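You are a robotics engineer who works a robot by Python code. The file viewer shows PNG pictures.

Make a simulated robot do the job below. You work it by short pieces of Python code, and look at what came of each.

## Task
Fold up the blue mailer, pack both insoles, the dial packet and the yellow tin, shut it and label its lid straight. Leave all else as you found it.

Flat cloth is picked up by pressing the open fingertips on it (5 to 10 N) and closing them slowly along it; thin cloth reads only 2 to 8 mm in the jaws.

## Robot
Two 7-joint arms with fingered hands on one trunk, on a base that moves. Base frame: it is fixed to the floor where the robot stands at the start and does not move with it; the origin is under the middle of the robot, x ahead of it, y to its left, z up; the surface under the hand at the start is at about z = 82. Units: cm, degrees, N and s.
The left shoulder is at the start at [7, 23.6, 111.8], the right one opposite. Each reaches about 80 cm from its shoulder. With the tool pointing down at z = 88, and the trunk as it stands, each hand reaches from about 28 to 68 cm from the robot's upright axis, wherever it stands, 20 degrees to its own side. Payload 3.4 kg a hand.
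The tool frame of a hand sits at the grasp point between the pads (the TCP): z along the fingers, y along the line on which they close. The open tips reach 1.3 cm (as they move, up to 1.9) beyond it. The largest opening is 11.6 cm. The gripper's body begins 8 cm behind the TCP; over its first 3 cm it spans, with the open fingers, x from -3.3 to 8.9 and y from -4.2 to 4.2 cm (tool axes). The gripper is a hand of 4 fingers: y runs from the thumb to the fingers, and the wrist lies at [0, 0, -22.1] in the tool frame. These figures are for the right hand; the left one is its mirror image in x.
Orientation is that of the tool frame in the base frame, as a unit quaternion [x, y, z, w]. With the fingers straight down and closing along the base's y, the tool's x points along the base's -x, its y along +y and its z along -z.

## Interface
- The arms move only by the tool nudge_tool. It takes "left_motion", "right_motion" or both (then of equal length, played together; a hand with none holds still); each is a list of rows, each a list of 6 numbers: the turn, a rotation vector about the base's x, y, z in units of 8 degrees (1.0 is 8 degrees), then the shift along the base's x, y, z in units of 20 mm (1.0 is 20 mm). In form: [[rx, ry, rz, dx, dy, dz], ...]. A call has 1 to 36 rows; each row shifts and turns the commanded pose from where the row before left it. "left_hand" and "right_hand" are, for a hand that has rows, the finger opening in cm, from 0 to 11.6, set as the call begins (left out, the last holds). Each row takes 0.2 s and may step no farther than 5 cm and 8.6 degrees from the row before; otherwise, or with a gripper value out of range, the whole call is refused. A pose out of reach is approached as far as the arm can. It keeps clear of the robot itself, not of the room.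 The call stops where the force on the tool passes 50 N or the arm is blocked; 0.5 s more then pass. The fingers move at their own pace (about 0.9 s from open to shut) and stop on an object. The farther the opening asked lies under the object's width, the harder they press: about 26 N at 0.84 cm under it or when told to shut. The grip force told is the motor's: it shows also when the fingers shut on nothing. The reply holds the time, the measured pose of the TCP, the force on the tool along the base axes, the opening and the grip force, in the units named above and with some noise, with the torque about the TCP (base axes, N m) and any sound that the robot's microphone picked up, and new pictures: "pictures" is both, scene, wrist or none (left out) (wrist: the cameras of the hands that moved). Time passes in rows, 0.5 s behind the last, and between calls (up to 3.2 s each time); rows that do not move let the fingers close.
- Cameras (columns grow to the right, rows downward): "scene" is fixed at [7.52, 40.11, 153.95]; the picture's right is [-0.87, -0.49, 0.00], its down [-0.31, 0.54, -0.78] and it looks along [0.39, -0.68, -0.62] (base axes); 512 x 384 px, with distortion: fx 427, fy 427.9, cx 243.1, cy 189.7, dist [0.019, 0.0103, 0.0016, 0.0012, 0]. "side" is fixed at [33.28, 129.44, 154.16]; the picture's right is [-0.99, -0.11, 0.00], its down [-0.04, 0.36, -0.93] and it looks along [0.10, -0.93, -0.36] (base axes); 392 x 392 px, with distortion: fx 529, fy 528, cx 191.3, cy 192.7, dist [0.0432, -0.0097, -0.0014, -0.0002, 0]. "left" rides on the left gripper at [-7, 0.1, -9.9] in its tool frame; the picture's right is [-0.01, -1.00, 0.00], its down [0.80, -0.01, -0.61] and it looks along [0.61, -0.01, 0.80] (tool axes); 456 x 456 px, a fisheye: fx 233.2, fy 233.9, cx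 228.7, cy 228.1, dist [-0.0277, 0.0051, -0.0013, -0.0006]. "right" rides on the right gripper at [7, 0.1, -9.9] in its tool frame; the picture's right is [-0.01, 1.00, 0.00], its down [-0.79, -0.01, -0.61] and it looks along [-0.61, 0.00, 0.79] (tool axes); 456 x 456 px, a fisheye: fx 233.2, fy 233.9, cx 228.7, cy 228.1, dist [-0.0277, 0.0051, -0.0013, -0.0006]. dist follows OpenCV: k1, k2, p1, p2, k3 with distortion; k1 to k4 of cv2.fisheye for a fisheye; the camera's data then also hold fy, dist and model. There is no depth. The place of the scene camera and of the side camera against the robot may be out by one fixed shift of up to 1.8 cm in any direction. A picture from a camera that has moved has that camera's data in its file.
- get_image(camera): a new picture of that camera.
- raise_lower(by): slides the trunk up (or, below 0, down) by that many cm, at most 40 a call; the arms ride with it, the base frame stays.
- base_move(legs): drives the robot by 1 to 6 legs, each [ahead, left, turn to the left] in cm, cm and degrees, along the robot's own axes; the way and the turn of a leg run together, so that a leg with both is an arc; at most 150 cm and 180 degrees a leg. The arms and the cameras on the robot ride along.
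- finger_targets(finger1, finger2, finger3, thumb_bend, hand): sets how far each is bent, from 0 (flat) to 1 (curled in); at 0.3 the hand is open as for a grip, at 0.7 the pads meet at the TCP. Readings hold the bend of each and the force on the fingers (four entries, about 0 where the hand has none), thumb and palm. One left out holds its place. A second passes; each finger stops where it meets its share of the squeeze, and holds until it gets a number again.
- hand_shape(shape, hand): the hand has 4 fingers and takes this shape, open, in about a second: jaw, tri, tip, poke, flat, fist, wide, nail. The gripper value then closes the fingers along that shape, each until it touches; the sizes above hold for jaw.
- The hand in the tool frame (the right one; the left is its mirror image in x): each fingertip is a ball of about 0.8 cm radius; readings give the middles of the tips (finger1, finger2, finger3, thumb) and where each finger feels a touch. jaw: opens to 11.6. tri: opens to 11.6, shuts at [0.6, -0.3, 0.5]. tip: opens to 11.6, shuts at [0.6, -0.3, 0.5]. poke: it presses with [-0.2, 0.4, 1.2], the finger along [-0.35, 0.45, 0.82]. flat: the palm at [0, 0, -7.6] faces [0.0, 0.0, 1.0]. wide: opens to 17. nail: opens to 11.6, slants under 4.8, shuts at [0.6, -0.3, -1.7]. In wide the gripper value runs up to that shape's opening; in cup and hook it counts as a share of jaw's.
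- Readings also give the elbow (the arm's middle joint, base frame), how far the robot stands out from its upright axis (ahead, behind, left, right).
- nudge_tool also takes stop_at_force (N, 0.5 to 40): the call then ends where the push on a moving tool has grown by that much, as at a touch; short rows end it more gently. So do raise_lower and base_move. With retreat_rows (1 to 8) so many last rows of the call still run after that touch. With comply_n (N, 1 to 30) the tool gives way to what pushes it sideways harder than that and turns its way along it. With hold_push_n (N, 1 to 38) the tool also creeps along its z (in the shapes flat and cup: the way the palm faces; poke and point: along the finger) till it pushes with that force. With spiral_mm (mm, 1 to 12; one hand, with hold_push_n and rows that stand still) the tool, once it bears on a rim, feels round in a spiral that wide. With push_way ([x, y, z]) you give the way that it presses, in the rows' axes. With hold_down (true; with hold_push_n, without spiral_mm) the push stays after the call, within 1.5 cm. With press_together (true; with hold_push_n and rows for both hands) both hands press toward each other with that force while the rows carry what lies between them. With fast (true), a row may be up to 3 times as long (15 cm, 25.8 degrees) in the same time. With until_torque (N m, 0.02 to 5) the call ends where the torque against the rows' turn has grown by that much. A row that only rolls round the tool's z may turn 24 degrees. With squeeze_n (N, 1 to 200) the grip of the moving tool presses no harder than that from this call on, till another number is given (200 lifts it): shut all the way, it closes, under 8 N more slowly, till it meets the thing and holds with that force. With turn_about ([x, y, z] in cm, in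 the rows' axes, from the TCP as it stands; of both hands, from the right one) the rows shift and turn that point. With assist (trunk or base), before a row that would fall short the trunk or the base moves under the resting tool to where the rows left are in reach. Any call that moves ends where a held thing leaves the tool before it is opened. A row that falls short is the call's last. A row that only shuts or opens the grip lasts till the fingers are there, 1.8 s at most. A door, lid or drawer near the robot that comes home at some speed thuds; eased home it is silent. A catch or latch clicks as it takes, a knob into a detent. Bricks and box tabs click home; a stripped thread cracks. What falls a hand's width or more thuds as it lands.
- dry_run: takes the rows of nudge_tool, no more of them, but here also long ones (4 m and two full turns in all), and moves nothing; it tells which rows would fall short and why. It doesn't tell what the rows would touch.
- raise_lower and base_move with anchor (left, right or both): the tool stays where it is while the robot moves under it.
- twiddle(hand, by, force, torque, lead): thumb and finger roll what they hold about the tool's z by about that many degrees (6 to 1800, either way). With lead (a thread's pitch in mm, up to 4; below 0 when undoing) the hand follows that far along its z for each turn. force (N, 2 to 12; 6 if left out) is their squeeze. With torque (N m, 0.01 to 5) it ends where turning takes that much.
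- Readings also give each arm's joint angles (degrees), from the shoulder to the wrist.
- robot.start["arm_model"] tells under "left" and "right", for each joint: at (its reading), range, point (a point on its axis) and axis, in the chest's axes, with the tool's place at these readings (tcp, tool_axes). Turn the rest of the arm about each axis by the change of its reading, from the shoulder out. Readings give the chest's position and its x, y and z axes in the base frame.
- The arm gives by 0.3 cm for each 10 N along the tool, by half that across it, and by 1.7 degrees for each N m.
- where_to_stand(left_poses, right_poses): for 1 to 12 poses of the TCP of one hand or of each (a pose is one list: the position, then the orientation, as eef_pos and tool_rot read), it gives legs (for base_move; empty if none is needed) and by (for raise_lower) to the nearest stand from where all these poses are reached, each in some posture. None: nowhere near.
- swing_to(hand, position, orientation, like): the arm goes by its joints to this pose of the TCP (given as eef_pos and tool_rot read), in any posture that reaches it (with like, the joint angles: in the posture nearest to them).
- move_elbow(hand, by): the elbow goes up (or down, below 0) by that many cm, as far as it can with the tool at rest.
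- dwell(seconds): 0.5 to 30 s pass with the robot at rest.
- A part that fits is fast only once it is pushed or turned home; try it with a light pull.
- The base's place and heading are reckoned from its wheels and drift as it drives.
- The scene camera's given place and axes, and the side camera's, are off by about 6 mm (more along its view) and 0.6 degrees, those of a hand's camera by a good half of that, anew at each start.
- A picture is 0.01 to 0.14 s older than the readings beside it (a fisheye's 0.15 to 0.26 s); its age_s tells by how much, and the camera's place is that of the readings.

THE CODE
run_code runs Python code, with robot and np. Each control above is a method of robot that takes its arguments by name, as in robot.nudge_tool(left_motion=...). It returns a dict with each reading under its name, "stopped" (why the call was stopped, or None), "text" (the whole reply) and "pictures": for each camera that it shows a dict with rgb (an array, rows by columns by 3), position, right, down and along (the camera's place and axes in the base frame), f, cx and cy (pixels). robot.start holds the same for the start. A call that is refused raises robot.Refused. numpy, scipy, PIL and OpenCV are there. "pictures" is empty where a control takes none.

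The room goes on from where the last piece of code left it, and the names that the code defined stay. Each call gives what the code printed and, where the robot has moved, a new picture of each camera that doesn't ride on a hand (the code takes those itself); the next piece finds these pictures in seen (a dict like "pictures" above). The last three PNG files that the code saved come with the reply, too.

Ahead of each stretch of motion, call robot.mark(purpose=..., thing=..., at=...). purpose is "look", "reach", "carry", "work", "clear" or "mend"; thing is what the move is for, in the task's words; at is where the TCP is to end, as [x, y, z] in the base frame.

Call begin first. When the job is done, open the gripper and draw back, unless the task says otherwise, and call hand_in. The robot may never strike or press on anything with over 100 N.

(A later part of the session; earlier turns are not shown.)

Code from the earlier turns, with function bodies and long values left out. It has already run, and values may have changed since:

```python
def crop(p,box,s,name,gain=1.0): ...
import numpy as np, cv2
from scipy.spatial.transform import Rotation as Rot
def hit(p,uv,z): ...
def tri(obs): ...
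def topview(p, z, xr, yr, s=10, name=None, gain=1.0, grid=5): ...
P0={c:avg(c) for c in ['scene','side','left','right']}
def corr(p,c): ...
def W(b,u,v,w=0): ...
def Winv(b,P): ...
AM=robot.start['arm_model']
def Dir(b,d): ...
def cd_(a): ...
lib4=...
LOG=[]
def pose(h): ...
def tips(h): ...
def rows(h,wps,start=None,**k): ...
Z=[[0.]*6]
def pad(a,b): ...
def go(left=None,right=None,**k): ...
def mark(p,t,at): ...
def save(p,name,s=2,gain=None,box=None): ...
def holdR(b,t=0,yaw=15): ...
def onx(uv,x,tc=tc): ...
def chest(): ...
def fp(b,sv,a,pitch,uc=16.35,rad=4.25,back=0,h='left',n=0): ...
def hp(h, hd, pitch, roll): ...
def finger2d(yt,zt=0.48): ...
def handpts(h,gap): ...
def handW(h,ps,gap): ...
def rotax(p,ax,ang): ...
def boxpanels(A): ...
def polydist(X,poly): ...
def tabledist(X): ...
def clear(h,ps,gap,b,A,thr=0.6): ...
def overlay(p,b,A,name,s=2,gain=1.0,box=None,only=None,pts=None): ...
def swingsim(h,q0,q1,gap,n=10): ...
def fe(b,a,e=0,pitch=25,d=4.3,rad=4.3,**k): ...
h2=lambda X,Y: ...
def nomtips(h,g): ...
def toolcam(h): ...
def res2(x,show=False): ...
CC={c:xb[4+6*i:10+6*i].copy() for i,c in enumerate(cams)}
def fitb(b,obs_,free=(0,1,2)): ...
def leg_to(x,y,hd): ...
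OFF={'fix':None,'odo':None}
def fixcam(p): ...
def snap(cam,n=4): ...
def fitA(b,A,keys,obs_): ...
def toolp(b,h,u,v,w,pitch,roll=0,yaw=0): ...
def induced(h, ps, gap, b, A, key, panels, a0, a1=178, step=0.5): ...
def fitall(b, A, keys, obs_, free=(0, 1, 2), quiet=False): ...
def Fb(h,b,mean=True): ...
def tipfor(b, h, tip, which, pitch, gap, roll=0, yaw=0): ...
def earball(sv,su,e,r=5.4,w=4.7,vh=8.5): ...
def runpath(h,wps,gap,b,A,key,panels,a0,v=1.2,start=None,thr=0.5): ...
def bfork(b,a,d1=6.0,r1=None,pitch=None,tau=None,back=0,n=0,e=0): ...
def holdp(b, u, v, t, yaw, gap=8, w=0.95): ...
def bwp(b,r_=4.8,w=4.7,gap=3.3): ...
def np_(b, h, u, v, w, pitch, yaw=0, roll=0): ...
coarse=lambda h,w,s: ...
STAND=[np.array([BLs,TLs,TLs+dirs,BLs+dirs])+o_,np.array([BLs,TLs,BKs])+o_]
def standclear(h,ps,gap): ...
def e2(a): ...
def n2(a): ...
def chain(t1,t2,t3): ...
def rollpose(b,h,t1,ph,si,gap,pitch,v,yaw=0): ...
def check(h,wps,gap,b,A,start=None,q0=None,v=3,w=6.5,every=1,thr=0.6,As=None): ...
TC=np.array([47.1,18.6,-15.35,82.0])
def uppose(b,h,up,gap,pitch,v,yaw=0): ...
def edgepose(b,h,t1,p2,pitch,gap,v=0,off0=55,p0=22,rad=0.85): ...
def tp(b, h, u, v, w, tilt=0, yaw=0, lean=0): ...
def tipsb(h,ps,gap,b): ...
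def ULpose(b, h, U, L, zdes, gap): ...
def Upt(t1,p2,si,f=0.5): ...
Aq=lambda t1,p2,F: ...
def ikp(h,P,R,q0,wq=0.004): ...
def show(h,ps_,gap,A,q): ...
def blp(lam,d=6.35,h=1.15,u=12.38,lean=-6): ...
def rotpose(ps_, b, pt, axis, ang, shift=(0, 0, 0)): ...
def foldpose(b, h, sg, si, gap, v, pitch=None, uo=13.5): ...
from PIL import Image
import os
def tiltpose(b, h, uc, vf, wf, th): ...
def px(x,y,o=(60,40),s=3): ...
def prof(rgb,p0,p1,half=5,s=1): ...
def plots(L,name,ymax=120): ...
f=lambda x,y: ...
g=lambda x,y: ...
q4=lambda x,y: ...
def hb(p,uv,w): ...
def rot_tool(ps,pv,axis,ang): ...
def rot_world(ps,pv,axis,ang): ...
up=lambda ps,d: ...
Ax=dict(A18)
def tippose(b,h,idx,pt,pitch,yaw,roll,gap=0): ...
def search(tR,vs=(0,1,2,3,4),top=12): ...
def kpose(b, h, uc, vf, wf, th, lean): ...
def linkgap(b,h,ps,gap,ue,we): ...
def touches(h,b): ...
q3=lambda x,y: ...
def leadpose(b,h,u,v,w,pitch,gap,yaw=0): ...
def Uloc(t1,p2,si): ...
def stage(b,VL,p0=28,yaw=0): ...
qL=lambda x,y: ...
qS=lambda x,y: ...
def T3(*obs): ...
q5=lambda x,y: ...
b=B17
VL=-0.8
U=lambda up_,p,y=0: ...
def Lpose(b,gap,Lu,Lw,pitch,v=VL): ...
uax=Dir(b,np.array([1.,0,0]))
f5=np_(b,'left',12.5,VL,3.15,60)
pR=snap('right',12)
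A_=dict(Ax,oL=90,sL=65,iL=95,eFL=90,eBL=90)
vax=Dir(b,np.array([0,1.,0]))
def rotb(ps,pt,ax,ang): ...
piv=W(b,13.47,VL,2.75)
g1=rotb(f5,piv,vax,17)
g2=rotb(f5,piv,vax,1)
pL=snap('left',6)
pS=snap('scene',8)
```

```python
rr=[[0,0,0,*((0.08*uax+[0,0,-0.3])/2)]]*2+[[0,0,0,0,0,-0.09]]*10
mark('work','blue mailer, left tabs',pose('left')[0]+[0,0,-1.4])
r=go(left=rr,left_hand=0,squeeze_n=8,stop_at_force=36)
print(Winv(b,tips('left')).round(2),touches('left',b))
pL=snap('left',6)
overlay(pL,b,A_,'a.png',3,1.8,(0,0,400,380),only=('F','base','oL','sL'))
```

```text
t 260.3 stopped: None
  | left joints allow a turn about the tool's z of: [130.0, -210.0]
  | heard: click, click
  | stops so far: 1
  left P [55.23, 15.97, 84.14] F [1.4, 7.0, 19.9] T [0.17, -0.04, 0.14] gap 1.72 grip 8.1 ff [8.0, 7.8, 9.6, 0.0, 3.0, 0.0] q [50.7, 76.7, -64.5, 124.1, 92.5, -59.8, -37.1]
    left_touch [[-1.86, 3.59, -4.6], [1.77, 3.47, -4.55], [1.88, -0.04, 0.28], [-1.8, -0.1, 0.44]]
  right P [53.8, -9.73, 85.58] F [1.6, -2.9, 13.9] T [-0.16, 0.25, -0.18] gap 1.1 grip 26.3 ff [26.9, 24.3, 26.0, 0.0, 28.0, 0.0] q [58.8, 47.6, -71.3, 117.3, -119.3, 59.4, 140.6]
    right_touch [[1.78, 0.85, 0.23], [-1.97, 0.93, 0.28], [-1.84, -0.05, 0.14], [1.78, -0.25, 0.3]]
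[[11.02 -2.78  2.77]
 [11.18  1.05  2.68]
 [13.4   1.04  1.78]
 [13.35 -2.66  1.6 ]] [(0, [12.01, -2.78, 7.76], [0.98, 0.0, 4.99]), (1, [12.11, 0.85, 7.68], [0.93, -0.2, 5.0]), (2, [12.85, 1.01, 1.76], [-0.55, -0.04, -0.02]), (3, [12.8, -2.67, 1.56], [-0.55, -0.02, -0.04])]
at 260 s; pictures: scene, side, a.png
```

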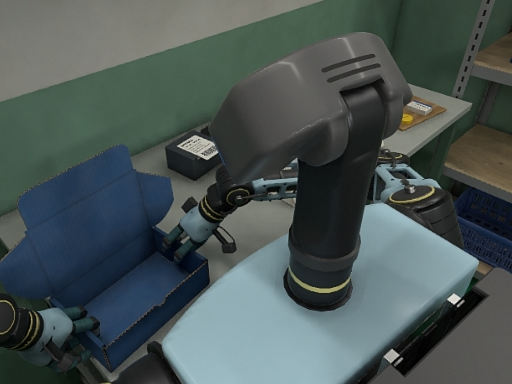

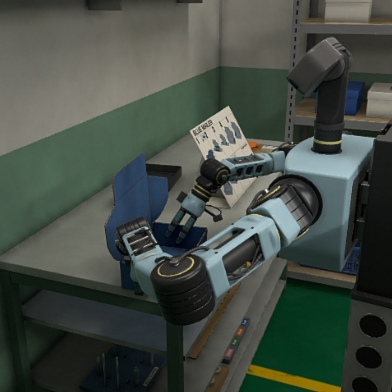

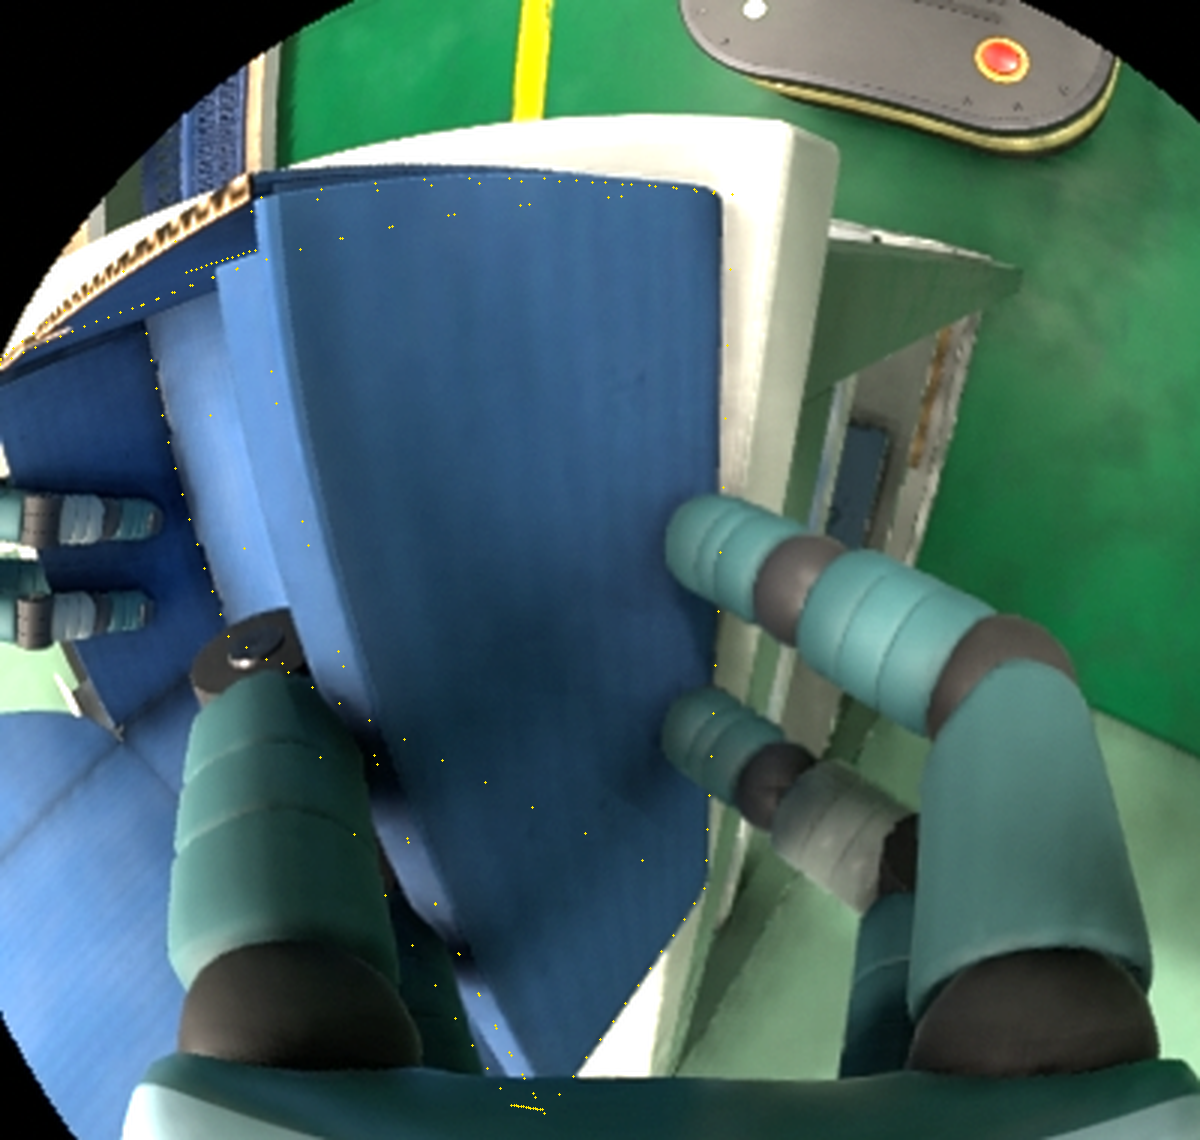

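```python
print(robot.start['pictures'].keys()); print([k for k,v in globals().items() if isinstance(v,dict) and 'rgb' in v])
p0=corr(robot.start['pictures']['scene'],CC['scene'])
crop(p0,(200,40,500,260),5,'a.png',1.2)
print(OFF,CC)
pS=snap('scene',16); crop(pS,(370,70,490,160),10,'b.png',1.2)
pD=snap('side',16); crop(pD,(225,120,305,185),14,'c.png',1.3)
```

```text
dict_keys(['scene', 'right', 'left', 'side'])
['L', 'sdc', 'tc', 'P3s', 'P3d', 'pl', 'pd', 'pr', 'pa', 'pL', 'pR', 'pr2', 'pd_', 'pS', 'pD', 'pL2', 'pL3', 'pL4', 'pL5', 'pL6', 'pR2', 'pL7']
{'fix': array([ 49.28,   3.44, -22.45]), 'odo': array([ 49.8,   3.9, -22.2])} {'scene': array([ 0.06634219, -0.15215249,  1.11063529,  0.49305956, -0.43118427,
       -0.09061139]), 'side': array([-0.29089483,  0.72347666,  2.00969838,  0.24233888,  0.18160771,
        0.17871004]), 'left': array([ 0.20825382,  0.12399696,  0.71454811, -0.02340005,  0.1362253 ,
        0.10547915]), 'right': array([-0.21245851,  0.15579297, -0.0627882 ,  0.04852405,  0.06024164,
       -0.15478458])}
at 260 s; pictures: a.png, b.png, c.png
```

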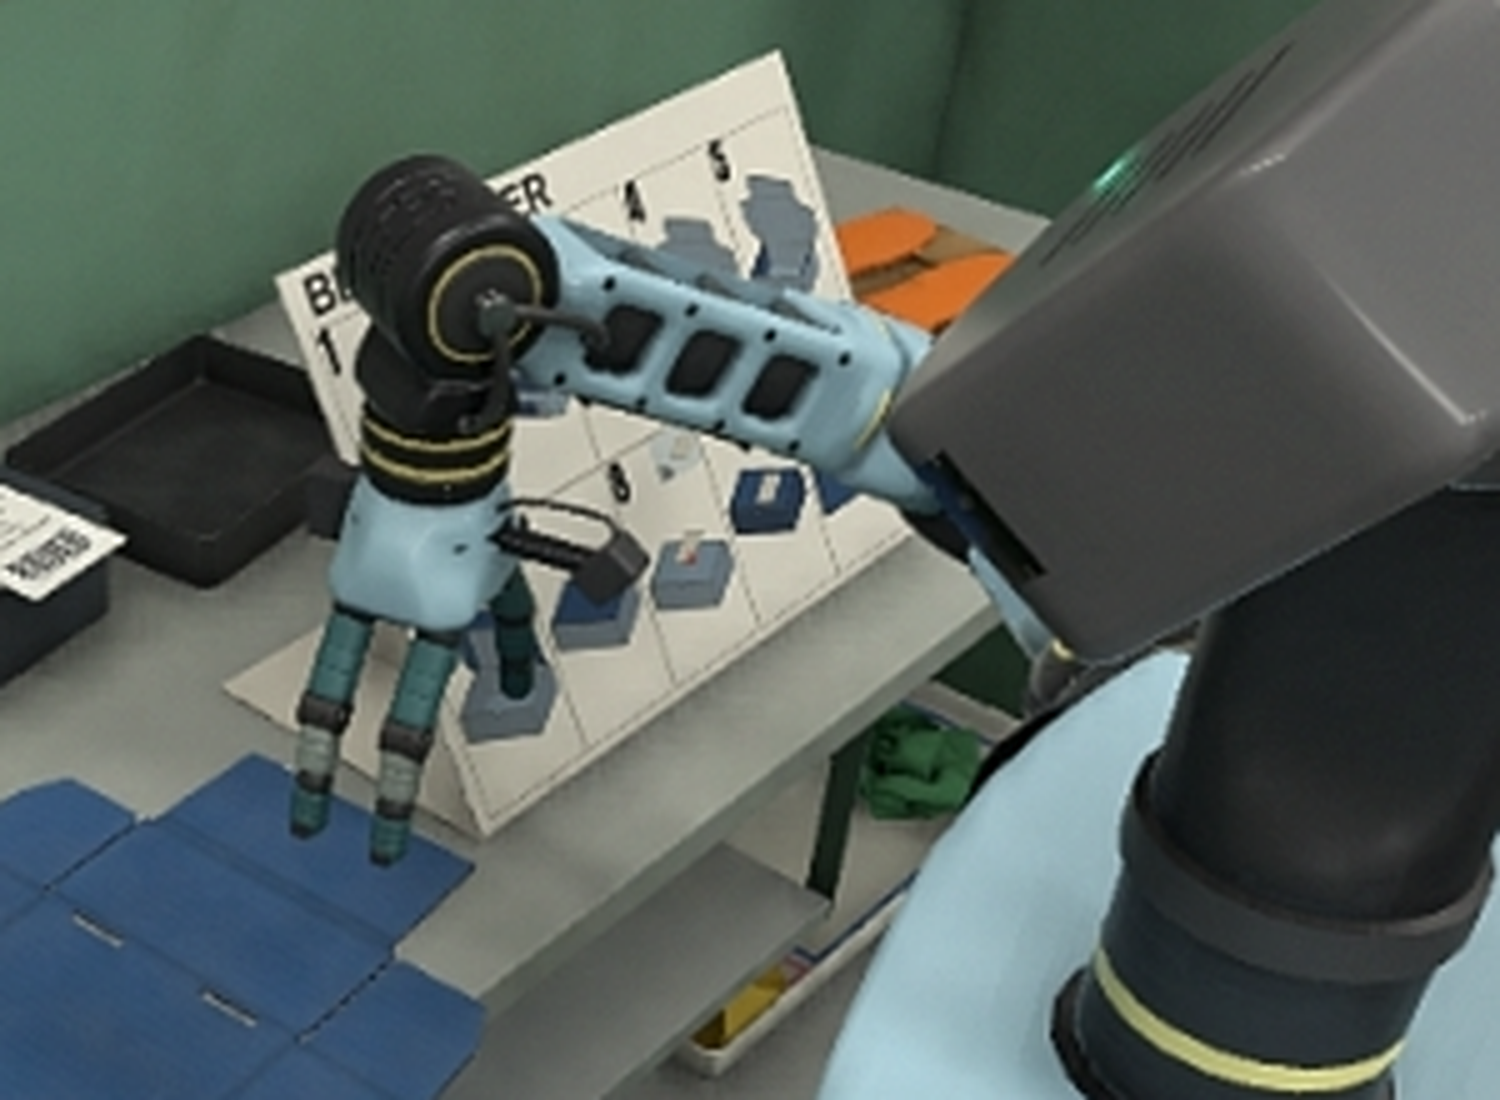

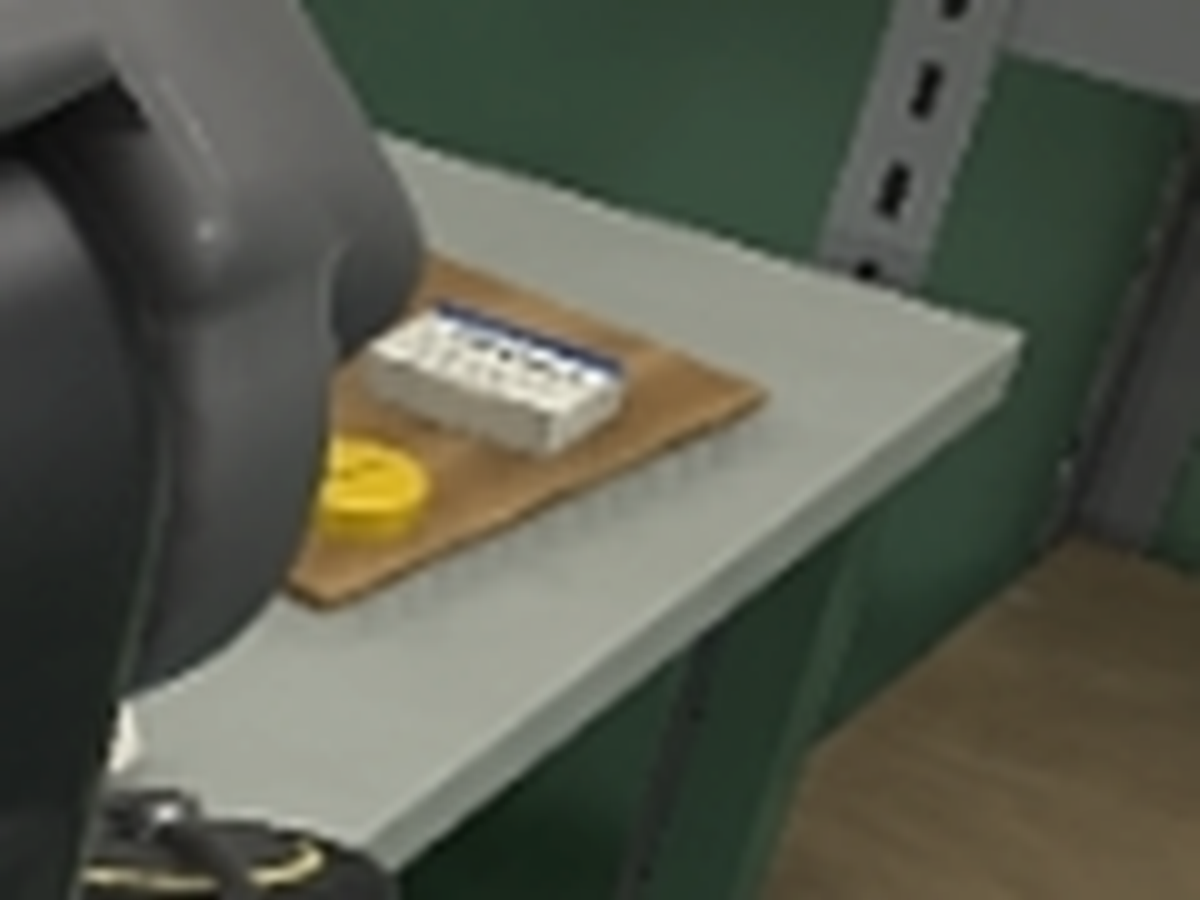

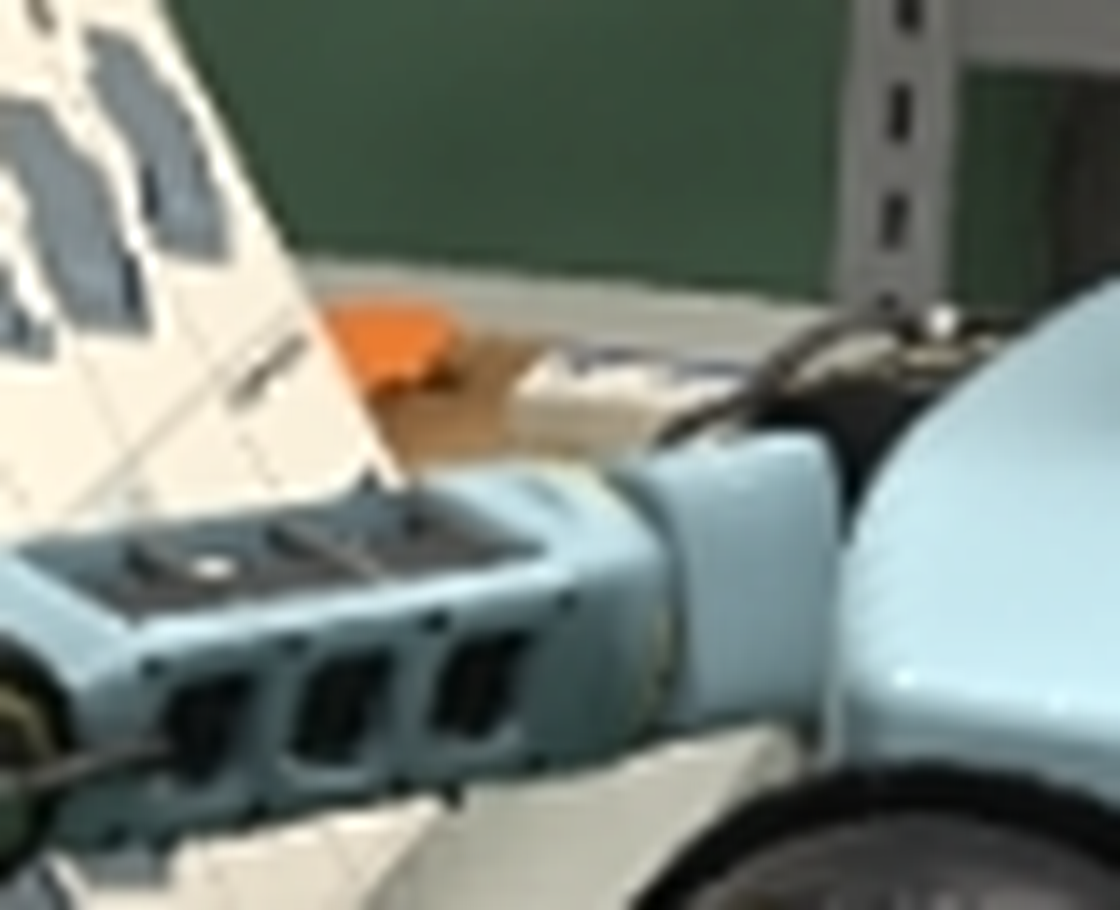

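```python
import inspect
pS=snap('scene',6); pD=snap('side',6)
crop(pS,(0,0,512,384),2.2,'a.png'); crop(pD,(0,0,392,392),2.5,'b.png'); crop(pS,(370,70,490,160),8,'c.png')
print(pS['position'],pD['position'])
```

```text
[  8.30089571  39.51694477 153.37869908] [ 33.7218214  128.26394151 152.75462363]
at 260 s; pictures: a.png, b.png, c.png
```

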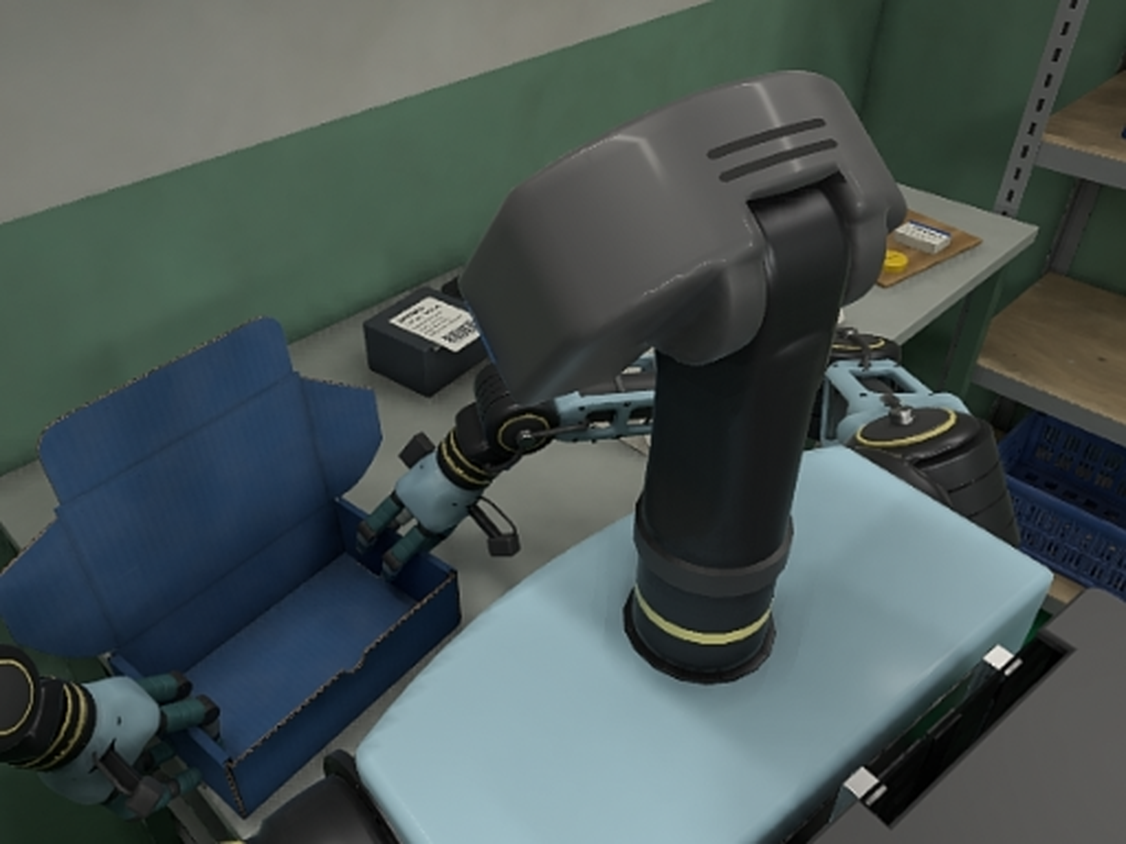

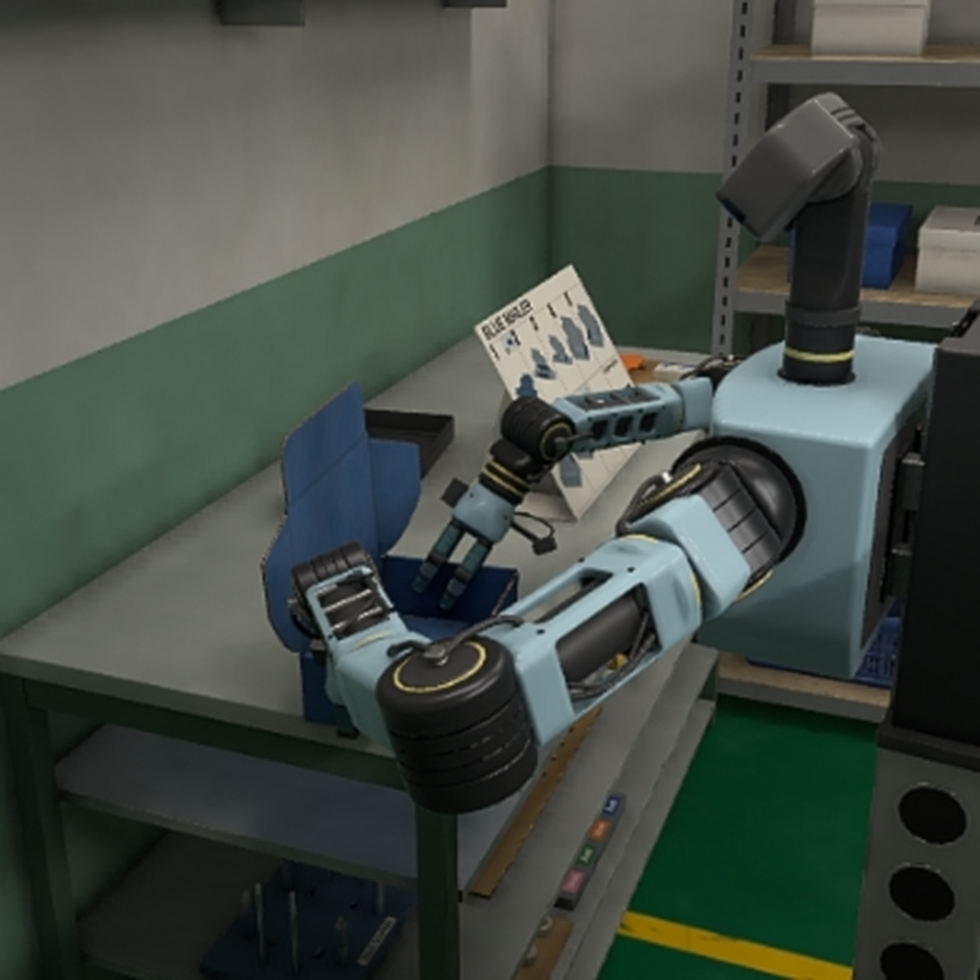

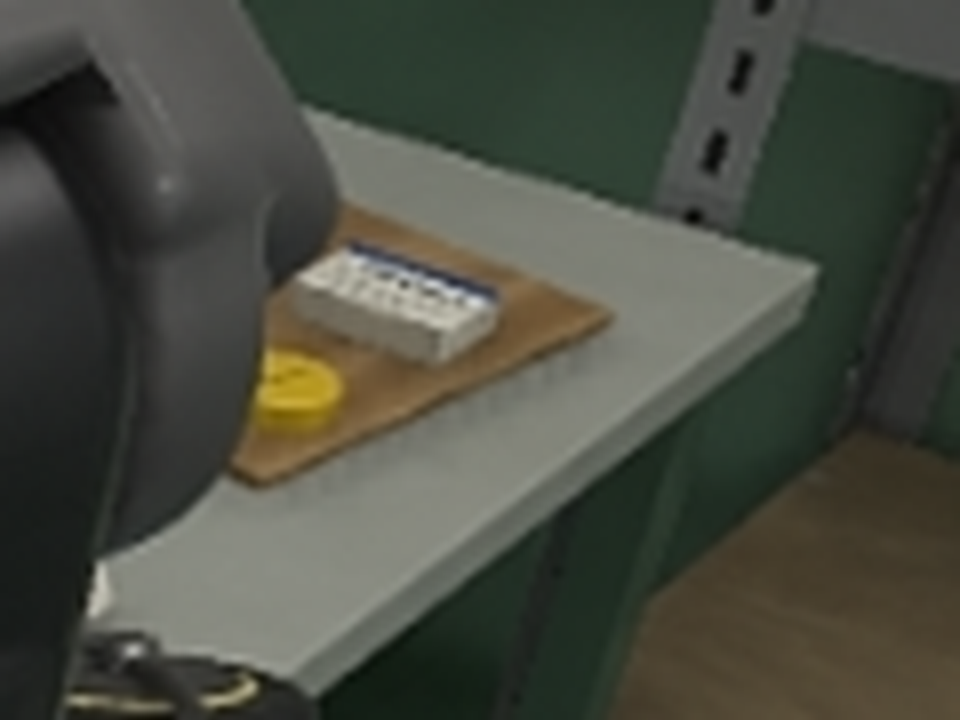

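```python
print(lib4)
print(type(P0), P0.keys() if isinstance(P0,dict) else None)
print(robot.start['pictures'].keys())
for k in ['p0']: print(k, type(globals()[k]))
ps0=P0['scene']; 
crop(ps0,(0,0,512,384),2.2,'a.png'); crop(ps0,(330,60,490,180),7,'b.png')
```

```text
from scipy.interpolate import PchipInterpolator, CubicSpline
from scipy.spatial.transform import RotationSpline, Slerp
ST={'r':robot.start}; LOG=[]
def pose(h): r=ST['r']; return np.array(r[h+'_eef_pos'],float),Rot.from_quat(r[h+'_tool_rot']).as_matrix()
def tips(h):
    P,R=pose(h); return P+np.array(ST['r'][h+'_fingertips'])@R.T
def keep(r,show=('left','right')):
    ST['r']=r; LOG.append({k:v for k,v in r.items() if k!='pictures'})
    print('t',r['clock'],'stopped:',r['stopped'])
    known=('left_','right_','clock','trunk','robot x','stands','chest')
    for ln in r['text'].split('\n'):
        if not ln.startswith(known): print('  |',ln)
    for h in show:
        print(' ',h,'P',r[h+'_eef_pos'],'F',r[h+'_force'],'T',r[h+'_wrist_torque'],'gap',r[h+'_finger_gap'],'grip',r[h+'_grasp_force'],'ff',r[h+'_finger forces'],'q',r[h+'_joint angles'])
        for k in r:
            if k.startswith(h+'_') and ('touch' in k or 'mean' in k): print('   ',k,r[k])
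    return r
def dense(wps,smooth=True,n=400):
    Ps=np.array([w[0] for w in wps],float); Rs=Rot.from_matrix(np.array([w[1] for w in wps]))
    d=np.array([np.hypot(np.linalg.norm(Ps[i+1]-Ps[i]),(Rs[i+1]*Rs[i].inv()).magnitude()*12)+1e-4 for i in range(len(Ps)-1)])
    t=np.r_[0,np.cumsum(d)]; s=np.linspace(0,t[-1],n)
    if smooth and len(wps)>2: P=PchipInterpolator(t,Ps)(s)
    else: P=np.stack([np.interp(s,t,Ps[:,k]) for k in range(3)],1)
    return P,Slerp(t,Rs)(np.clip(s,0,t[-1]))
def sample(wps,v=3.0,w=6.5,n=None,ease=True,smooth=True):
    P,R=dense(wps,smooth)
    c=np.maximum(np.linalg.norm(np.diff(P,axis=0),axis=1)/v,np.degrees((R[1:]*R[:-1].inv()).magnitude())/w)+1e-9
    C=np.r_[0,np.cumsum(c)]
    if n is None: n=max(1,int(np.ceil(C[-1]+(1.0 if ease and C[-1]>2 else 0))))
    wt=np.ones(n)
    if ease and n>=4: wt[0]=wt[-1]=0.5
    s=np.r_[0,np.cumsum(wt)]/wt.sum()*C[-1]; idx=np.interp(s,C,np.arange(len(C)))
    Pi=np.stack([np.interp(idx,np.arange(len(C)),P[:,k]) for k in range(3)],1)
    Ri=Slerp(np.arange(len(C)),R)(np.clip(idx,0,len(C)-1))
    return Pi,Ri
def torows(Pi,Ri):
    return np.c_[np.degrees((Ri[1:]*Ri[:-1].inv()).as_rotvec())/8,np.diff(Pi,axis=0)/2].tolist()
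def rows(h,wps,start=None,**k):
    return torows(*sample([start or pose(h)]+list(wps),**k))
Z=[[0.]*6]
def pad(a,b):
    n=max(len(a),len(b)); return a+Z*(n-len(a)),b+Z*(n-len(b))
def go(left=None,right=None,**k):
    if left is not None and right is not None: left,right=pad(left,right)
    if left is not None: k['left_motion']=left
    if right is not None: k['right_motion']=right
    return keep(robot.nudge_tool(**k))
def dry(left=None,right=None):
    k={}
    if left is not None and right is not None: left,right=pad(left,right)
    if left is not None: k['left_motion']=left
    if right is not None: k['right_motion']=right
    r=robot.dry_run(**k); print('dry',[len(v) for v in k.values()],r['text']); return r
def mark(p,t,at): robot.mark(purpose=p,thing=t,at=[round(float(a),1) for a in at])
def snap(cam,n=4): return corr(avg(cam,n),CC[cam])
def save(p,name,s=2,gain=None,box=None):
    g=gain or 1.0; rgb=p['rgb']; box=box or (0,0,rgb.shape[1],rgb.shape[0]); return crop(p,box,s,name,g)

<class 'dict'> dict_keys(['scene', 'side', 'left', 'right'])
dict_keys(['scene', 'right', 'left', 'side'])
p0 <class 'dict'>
at 260 s; pictures: a.png, b.png
```

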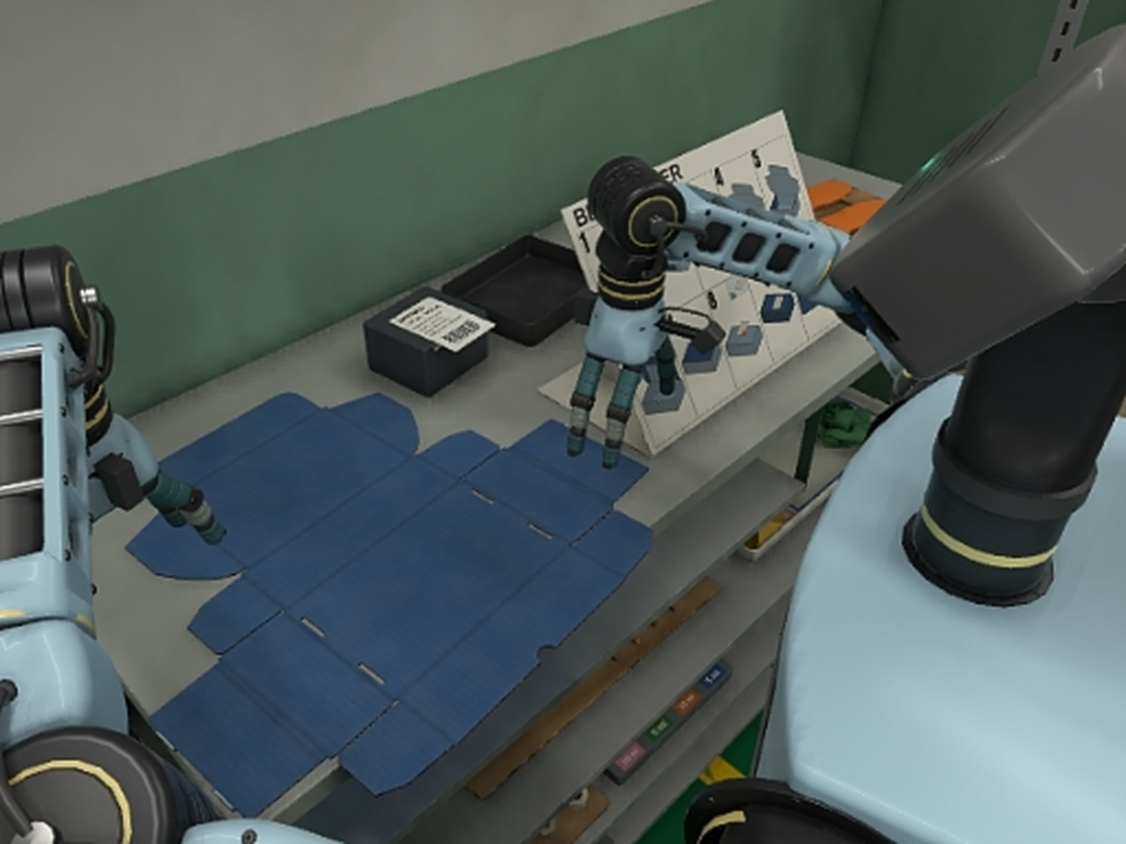

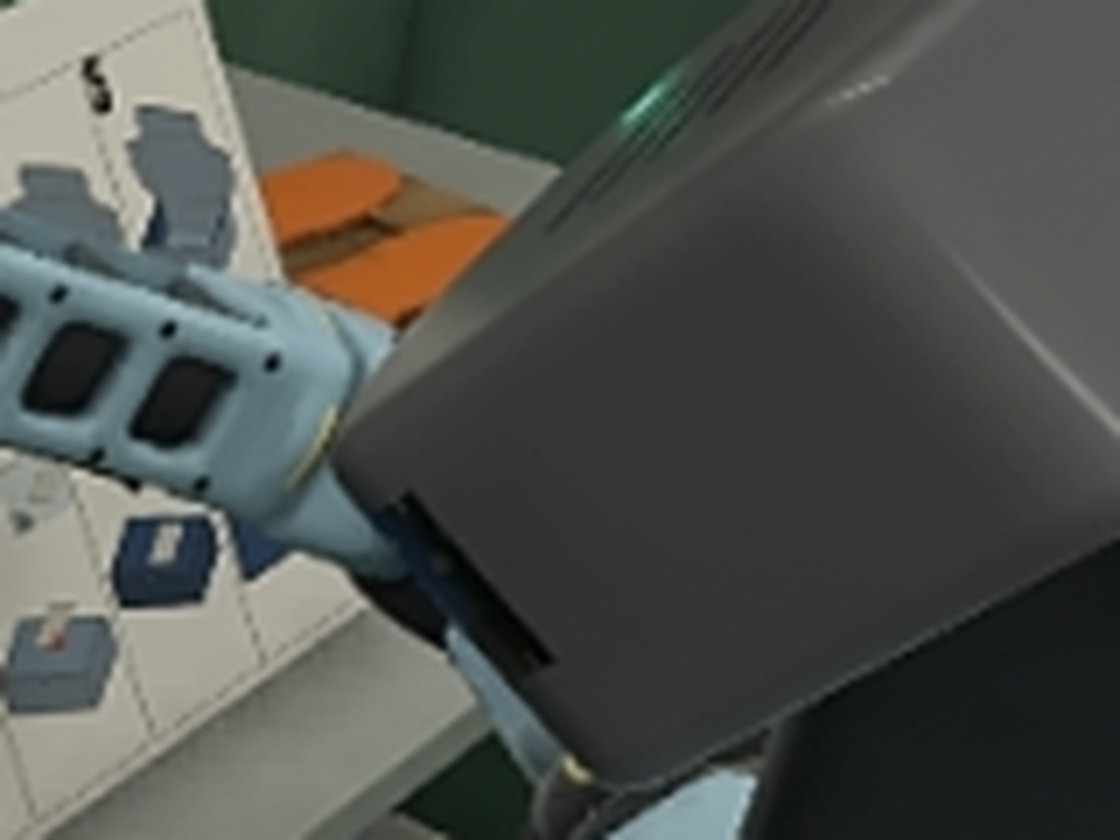

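```python
def cu(box,s,x,y): return (box[0]+x/s-0.5,box[1]+y/s-0.5)
bx=(370,70,490,160)
def pr_(nm,p,uv,z): X=hit(p,uv,z); print(nm,X.round(1),'table',Winv(TC,X).round(1))
for nm,xy,z in [('tabcorner',(818,268),82),('tabedge',(290,672),82),('board FL',(255,484),82.5),('board FR',(612,315),82.5),('board R',(350,203),82.5),('board L',(228,458),82.5),
  ('pk bot near',(443,362),82.5),('pk bot far',(497,322),82.5),('pk bot back',(298,312),82.5),('pk top near',(445,330),85),('pk top farfront',(500,290),85),('pk top farback',(350,243),85),('pk top nearback',(297,280),85),('tin top',(290,378),84.5),('tin top r',(343,385),84.5),('tin bot',(295,430),82.5),('tin top front',(292,408),84.5)]:
    pr_(nm,pS,cu(bx,8,*xy),z)
pq=fixcam(corr(P0['scene'],CC['scene'])) 
print(pq['position'],pS['position'])
bx=(330,60,490,180)
for nm,xy,z in [('ins1 tip',(375,160),83.3),('ins1 a',(260,178),83.3),('ins1 b',(282,238),83.3),('ins1 c',(395,195),83.3),('ins2 tip',(490,218),83.3),('ins2 a',(295,275),83.3),('ins2 b',(392,322),83.3),('board',(410,177),82.5),('back corner',(400,125),82)]:
    pr_(nm,pq,cu(bx,7,*xy),z)
print(STAND, Winv(TC,np.array(STAND)) if np.array(STAND).shape[-1]==3 else '')
print(Winv(TC,[11.24,12.66,82]), Winv(TC,[b[0],b[1],82]))
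I1=topview(pS,82.5,(0,70),(-150,-80),10,'a.png'); I2=topview(pq,82.5,(0,70),(-150,-80),10,'b.png')
```

```text
tabcorner [   8.3 -125.    82. ] table [-148.7    0.6    0. ]
tabedge [ 20.7 -79.5  82. ] table [-101.6    0.5    0. ]
board FL [ 25.2 -92.1  82.5] table [-112.6    8.2    0.5]
board FR [  15.4 -114.6   82.5] table [-136.9    4.7    0.5]
board R [  27.9 -120.5   82.5] table [-139.2   18.3    0.5]
board L [ 26.7 -93.7  82.5] table [-113.7   10.1    0.5]
pk bot near [  20.8 -106.6   82.5] table [-127.7    7.8    0.5]
pk bot far [  19.6 -111.5   82.5] table [-132.8    7.9    0.5]
pk bot back [  27.3 -108.2   82.5] table [-127.5   14.5    0.5]
pk top near [  20.9 -104.4   85. ] table [-125.5    7.3    3. ]
pk top farfront [  19.7 -109.3   85. ] table [-130.6    7.4    3. ]
pk top farback [  26.3 -110.7   85. ] table [-130.2   14.2    3. ]
pk top nearback [  27.4 -106.    85. ] table [-125.4   14.     3. ]
tin top [ 25.7 -97.9  84.5] table [-118.1   10.2    2.5]
tin top r [ 23.6 -98.4  84.5] table [-119.     8.3    2.5]
tin bot [ 24.9 -97.5  82.5] table [-117.8    9.3    0.5]
tin top front [ 25.  -95.4  84.5] table [-115.8    8.8    2.5]
[  8.30089571  39.51694477 153.37869908] [  8.30089571  39.51694477 153.37869908]
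ins1 tip [  40.4 -124.2   83.3] table [-139.5   31.3    1.3]
ins1 a [  45.2 -118.8   83.3] table [-133.    34.5    1.3]
ins1 b [  41.9 -112.    83.3] table [-127.3   29.5    1.3]
ins1 c [  38.2 -120.2   83.3] table [-136.2   28.1    1.3]
ins2 tip [  33.  -119.8   83.3] table [-137.2   23.     1.3]
ins2 a [  40.  -108.    83.3] table [-124.    26.7    1.3]
ins2 b [  34.2 -105.2   83.3] table [-122.8   20.3    1.3]
board [  38.4 -124.8   82.5] table [-140.6   29.6    0.5]
back corner [  41.1 -132.8   82. ] table [-147.6   34.3    0. ]
Traceback (most recent call last):
  File "code193", line 12, in <module>
    print(STAND, Winv(TC,np.array(STAND)) if np.array(STAND).shape[-1]==3 else '')
                                             ~~~~~~~~^^^^^^^
ValueError: setting an array element with a sequence. The requested array has an inhomogeneous shape after 1 dimensions. The detected shape was (2,) + inhomogeneous part.
at 260 s; pictures: none, as the robot has not moved
```

```python
print(STAND); 
for h in ('left','right'): print(h,np.array(AM[h]['range']).tolist(), np.round(AM[h]['point'],1).tolist())
crop(pS,(420,0,512,260),4,'a.png',1.3); crop(pD,(270,0,392,310),3.5,'b.png',1.3)
for k in ('left','right'):
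    globals()['ph_'+k]=snap(k,3)
I=Image.new('RGB',(1824,912)); I.paste(save(ph_left,'t.png',2,1.2),(0,0)); I.paste(save(ph_right,'t.png',2,1.2),(912,0)); I.save('c.png'); os.remove('t.png')
print([l['stands out'] for l in LOG[:3]], robot.start['stands out'])
```

```text
[array([[ 38.84811476, -39.66094593,  82.1       ],
       [ 53.11006713, -43.6344514 , 108.5219185 ],
       [ 41.27759502, -86.01360434, 108.5219185 ],
       [ 27.01564266, -82.04009886,  82.1       ]]), array([[ 38.84811476, -39.66094593,  82.1       ],
       [ 53.11006713, -43.6344514 , 108.5219185 ],
       [ 56.45370075, -44.35034999,  82.1       ]])]
left [[-66.0, 170.0], [-23.0, 147.0], [-147.0, 147.0], [2.0, 144.0], [-164.0, 164.0], [-115.0, 115.0], [-172.0, 172.0]] [[6.7, 17.0, 0.0], [6.7, 23.7, 0.0], [14.2, 26.9, 0.8], [32.7, 31.8, 3.6], [41.4, 27.6, 6.8], [55.5, 14.4, 14.0], [55.5, 14.4, 8.5]]
right [[-66.0, 170.0], [-23.0, 147.0], [-147.0, 147.0], [2.0, 144.0], [-164.0, 164.0], [-115.0, 115.0], [-172.0, 172.0]] [[6.7, -16.8, 0.0], [6.7, -23.5, 0.0], [9.0, -31.1, -2.1], [17.0, -48.3, -6.1], [24.8, -43.4, -2.0], [36.8, -29.0, 6.8], [36.8, -29.0, 1.3]]
[[65.8, 26.3, 39.1, 47.2], [65.7, 26.3, 39.1, 47.1], [65.7, 26.3, 39.1, 35.6]] [65.7, 26.3, 39.0, 56.0]
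at 260 s; pictures: a.png, b.png, c.png
```

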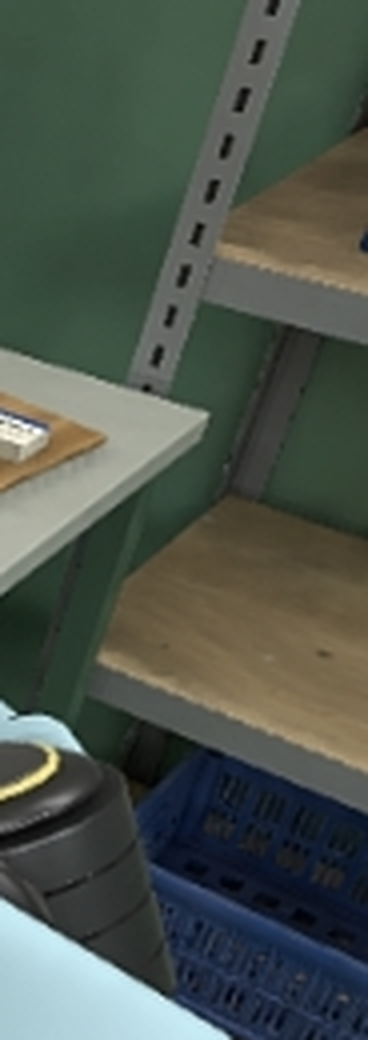

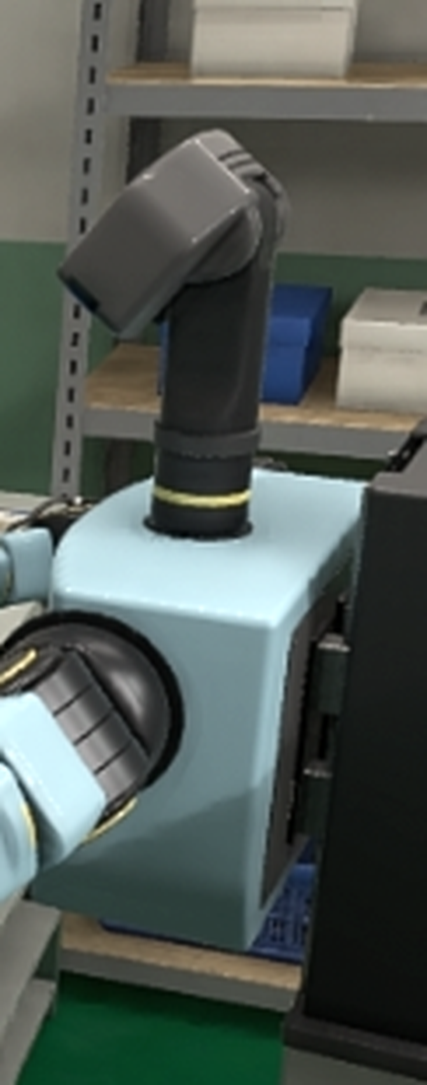

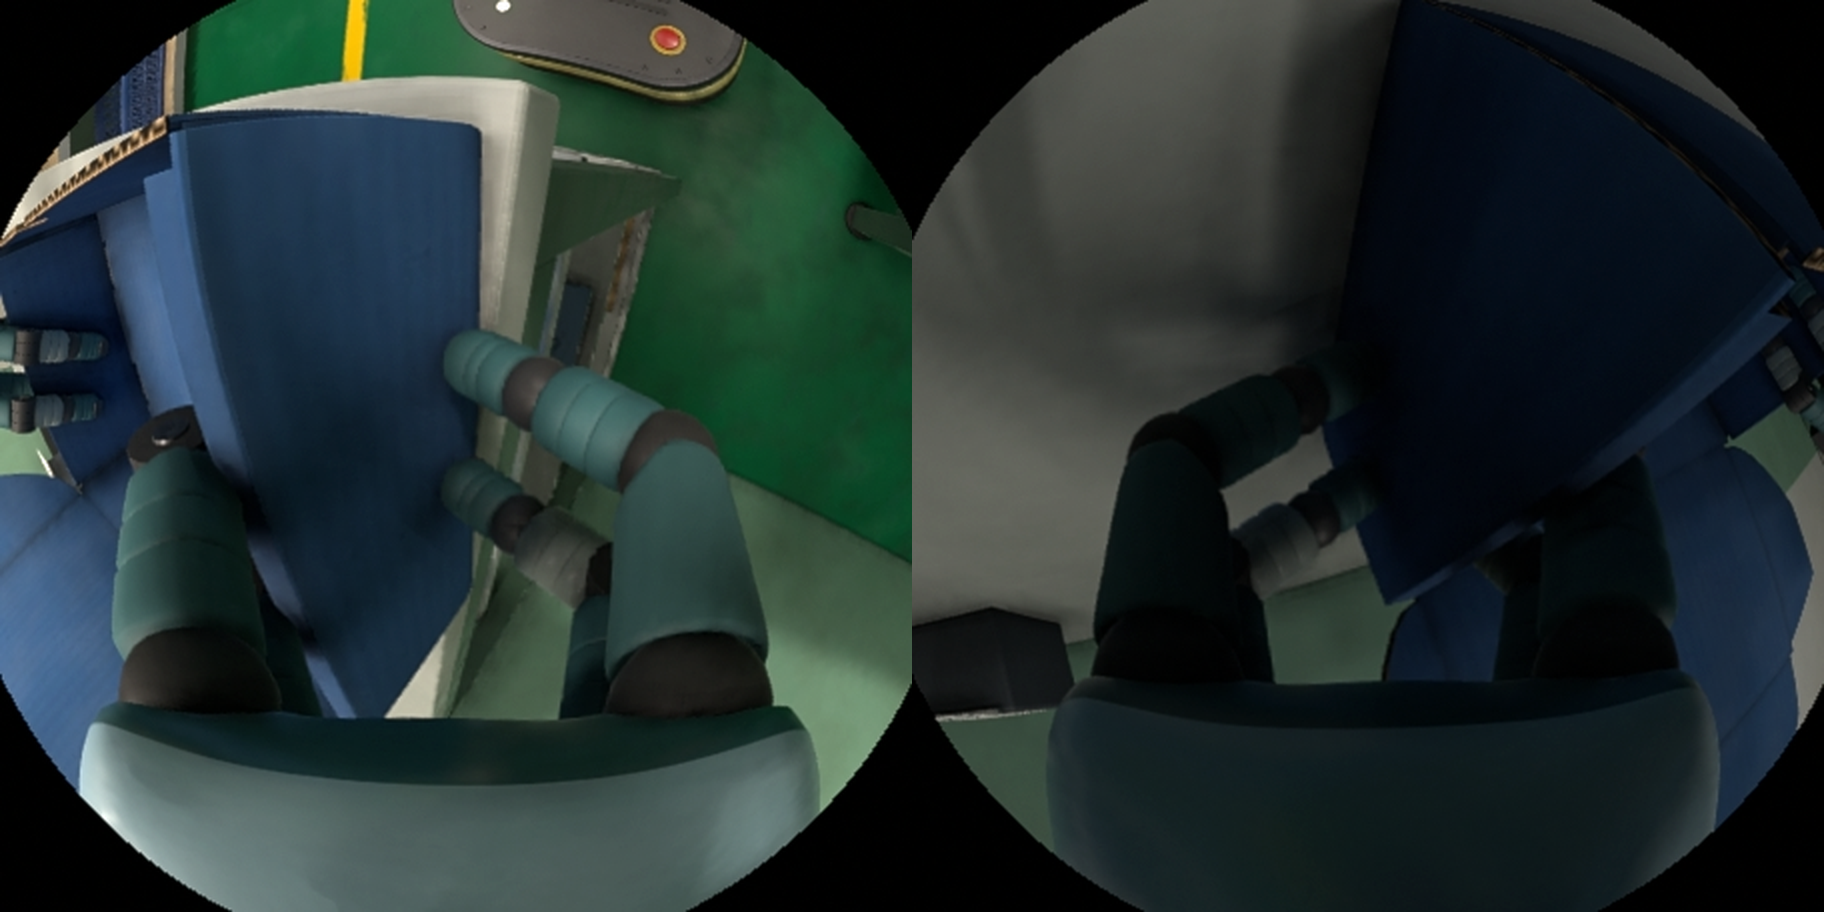

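```python
for a1,a2 in [((215,256),(84,404)),((205,297),(82,432))]:
    X,e=tri([(pS,cu((420,0),4,*a1)),(pD,cu((270,0),3.5,*a2))]); print(X.round(1),Winv(TC,X).round(1),np.round(e,2))
for z in (30,35,40,45):
    print(z,[Winv(TC,hit(pS,cu((420,0),4,*a),z)).round(0) for a in [(95,662),(366,778)]],[Winv(TC,hit(pD,cu((270,0),3.5,*a),z)).round(0) for a in [(60,945),(295,985)]])
for z in (80,85,90,95):
    print(z,[Winv(TC,hit(pS,cu((420,0),4,*a),z)).round(0) for a in [(215,256),(366,296)]],[Winv(TC,hit(pD,cu((270,0),3.5,*a),z)).round(0) for a in [(84,404),(425,432)]])
print('floor',[Winv(TC,hit(pD,cu((270,0),3.5,*a),0)).round(0) for a in [(60,975),(285,1010)]])
print([Winv(TC,s_).round(1) for s_ in STAND[0]])
```

```text
[  12.4 -122.9   96.7] [-145.7    4.    14.7] [0.39 0.39]
[  12.2 -125.3   92.2] [-148.     4.4   10.2] [0.42 0.42]
30 [array([-186.,   14.,  -52.]), array([-186.,  -18.,  -52.])] [array([-117.,   -3.,  -52.]), array([-118.,  -33.,  -52.])]
35 [array([-178.,   11.,  -47.]), array([-178.,  -19.,  -47.])] [array([-108.,   -4.,  -47.]), array([-109.,  -33.,  -47.])]
40 [array([-171.,    9.,  -42.]), array([-170.,  -20.,  -42.])] [array([-99.,  -6., -42.]), array([-100.,  -34.,  -42.])]
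45 [array([-163.,    7.,  -37.]), array([-162.,  -21.,  -37.])] [array([-90.,  -8., -37.]), array([-91., -34., -37.])]
80 [array([-192.,   17.,   -2.]), array([-191.,    2.,   -2.])] [array([-219.,   18.,   -2.]), array([-218.,  -38.,   -2.])]
85 [array([-178.,   13.,    3.]), array([-178.,   -1.,    3.])] [array([-197.,   14.,    3.]), array([-196.,  -38.,    3.])]
90 [array([-164.,    9.,    8.]), array([-164.,   -4.,    8.])] [array([-175.,   10.,    8.]), array([-174.,  -38.,    8.])]
95 [array([-150.,    5.,   13.]), array([-150.,   -7.,   13.])] [array([-153.,    6.,   13.]), array([-152.,  -39.,   13.])]
floor [array([-161.,    5.,  -82.]), array([-163.,  -30.,  -82.])]
[array([-58.4,   7.5,   0.1]), array([-58.4,  22.3,  26.5]), array([-102.4,   22.1,   26.5]), array([-1.024e+02,  7.300e+00,  1.000e-01])]
at 260 s; pictures: none, as the robot has not moved
```

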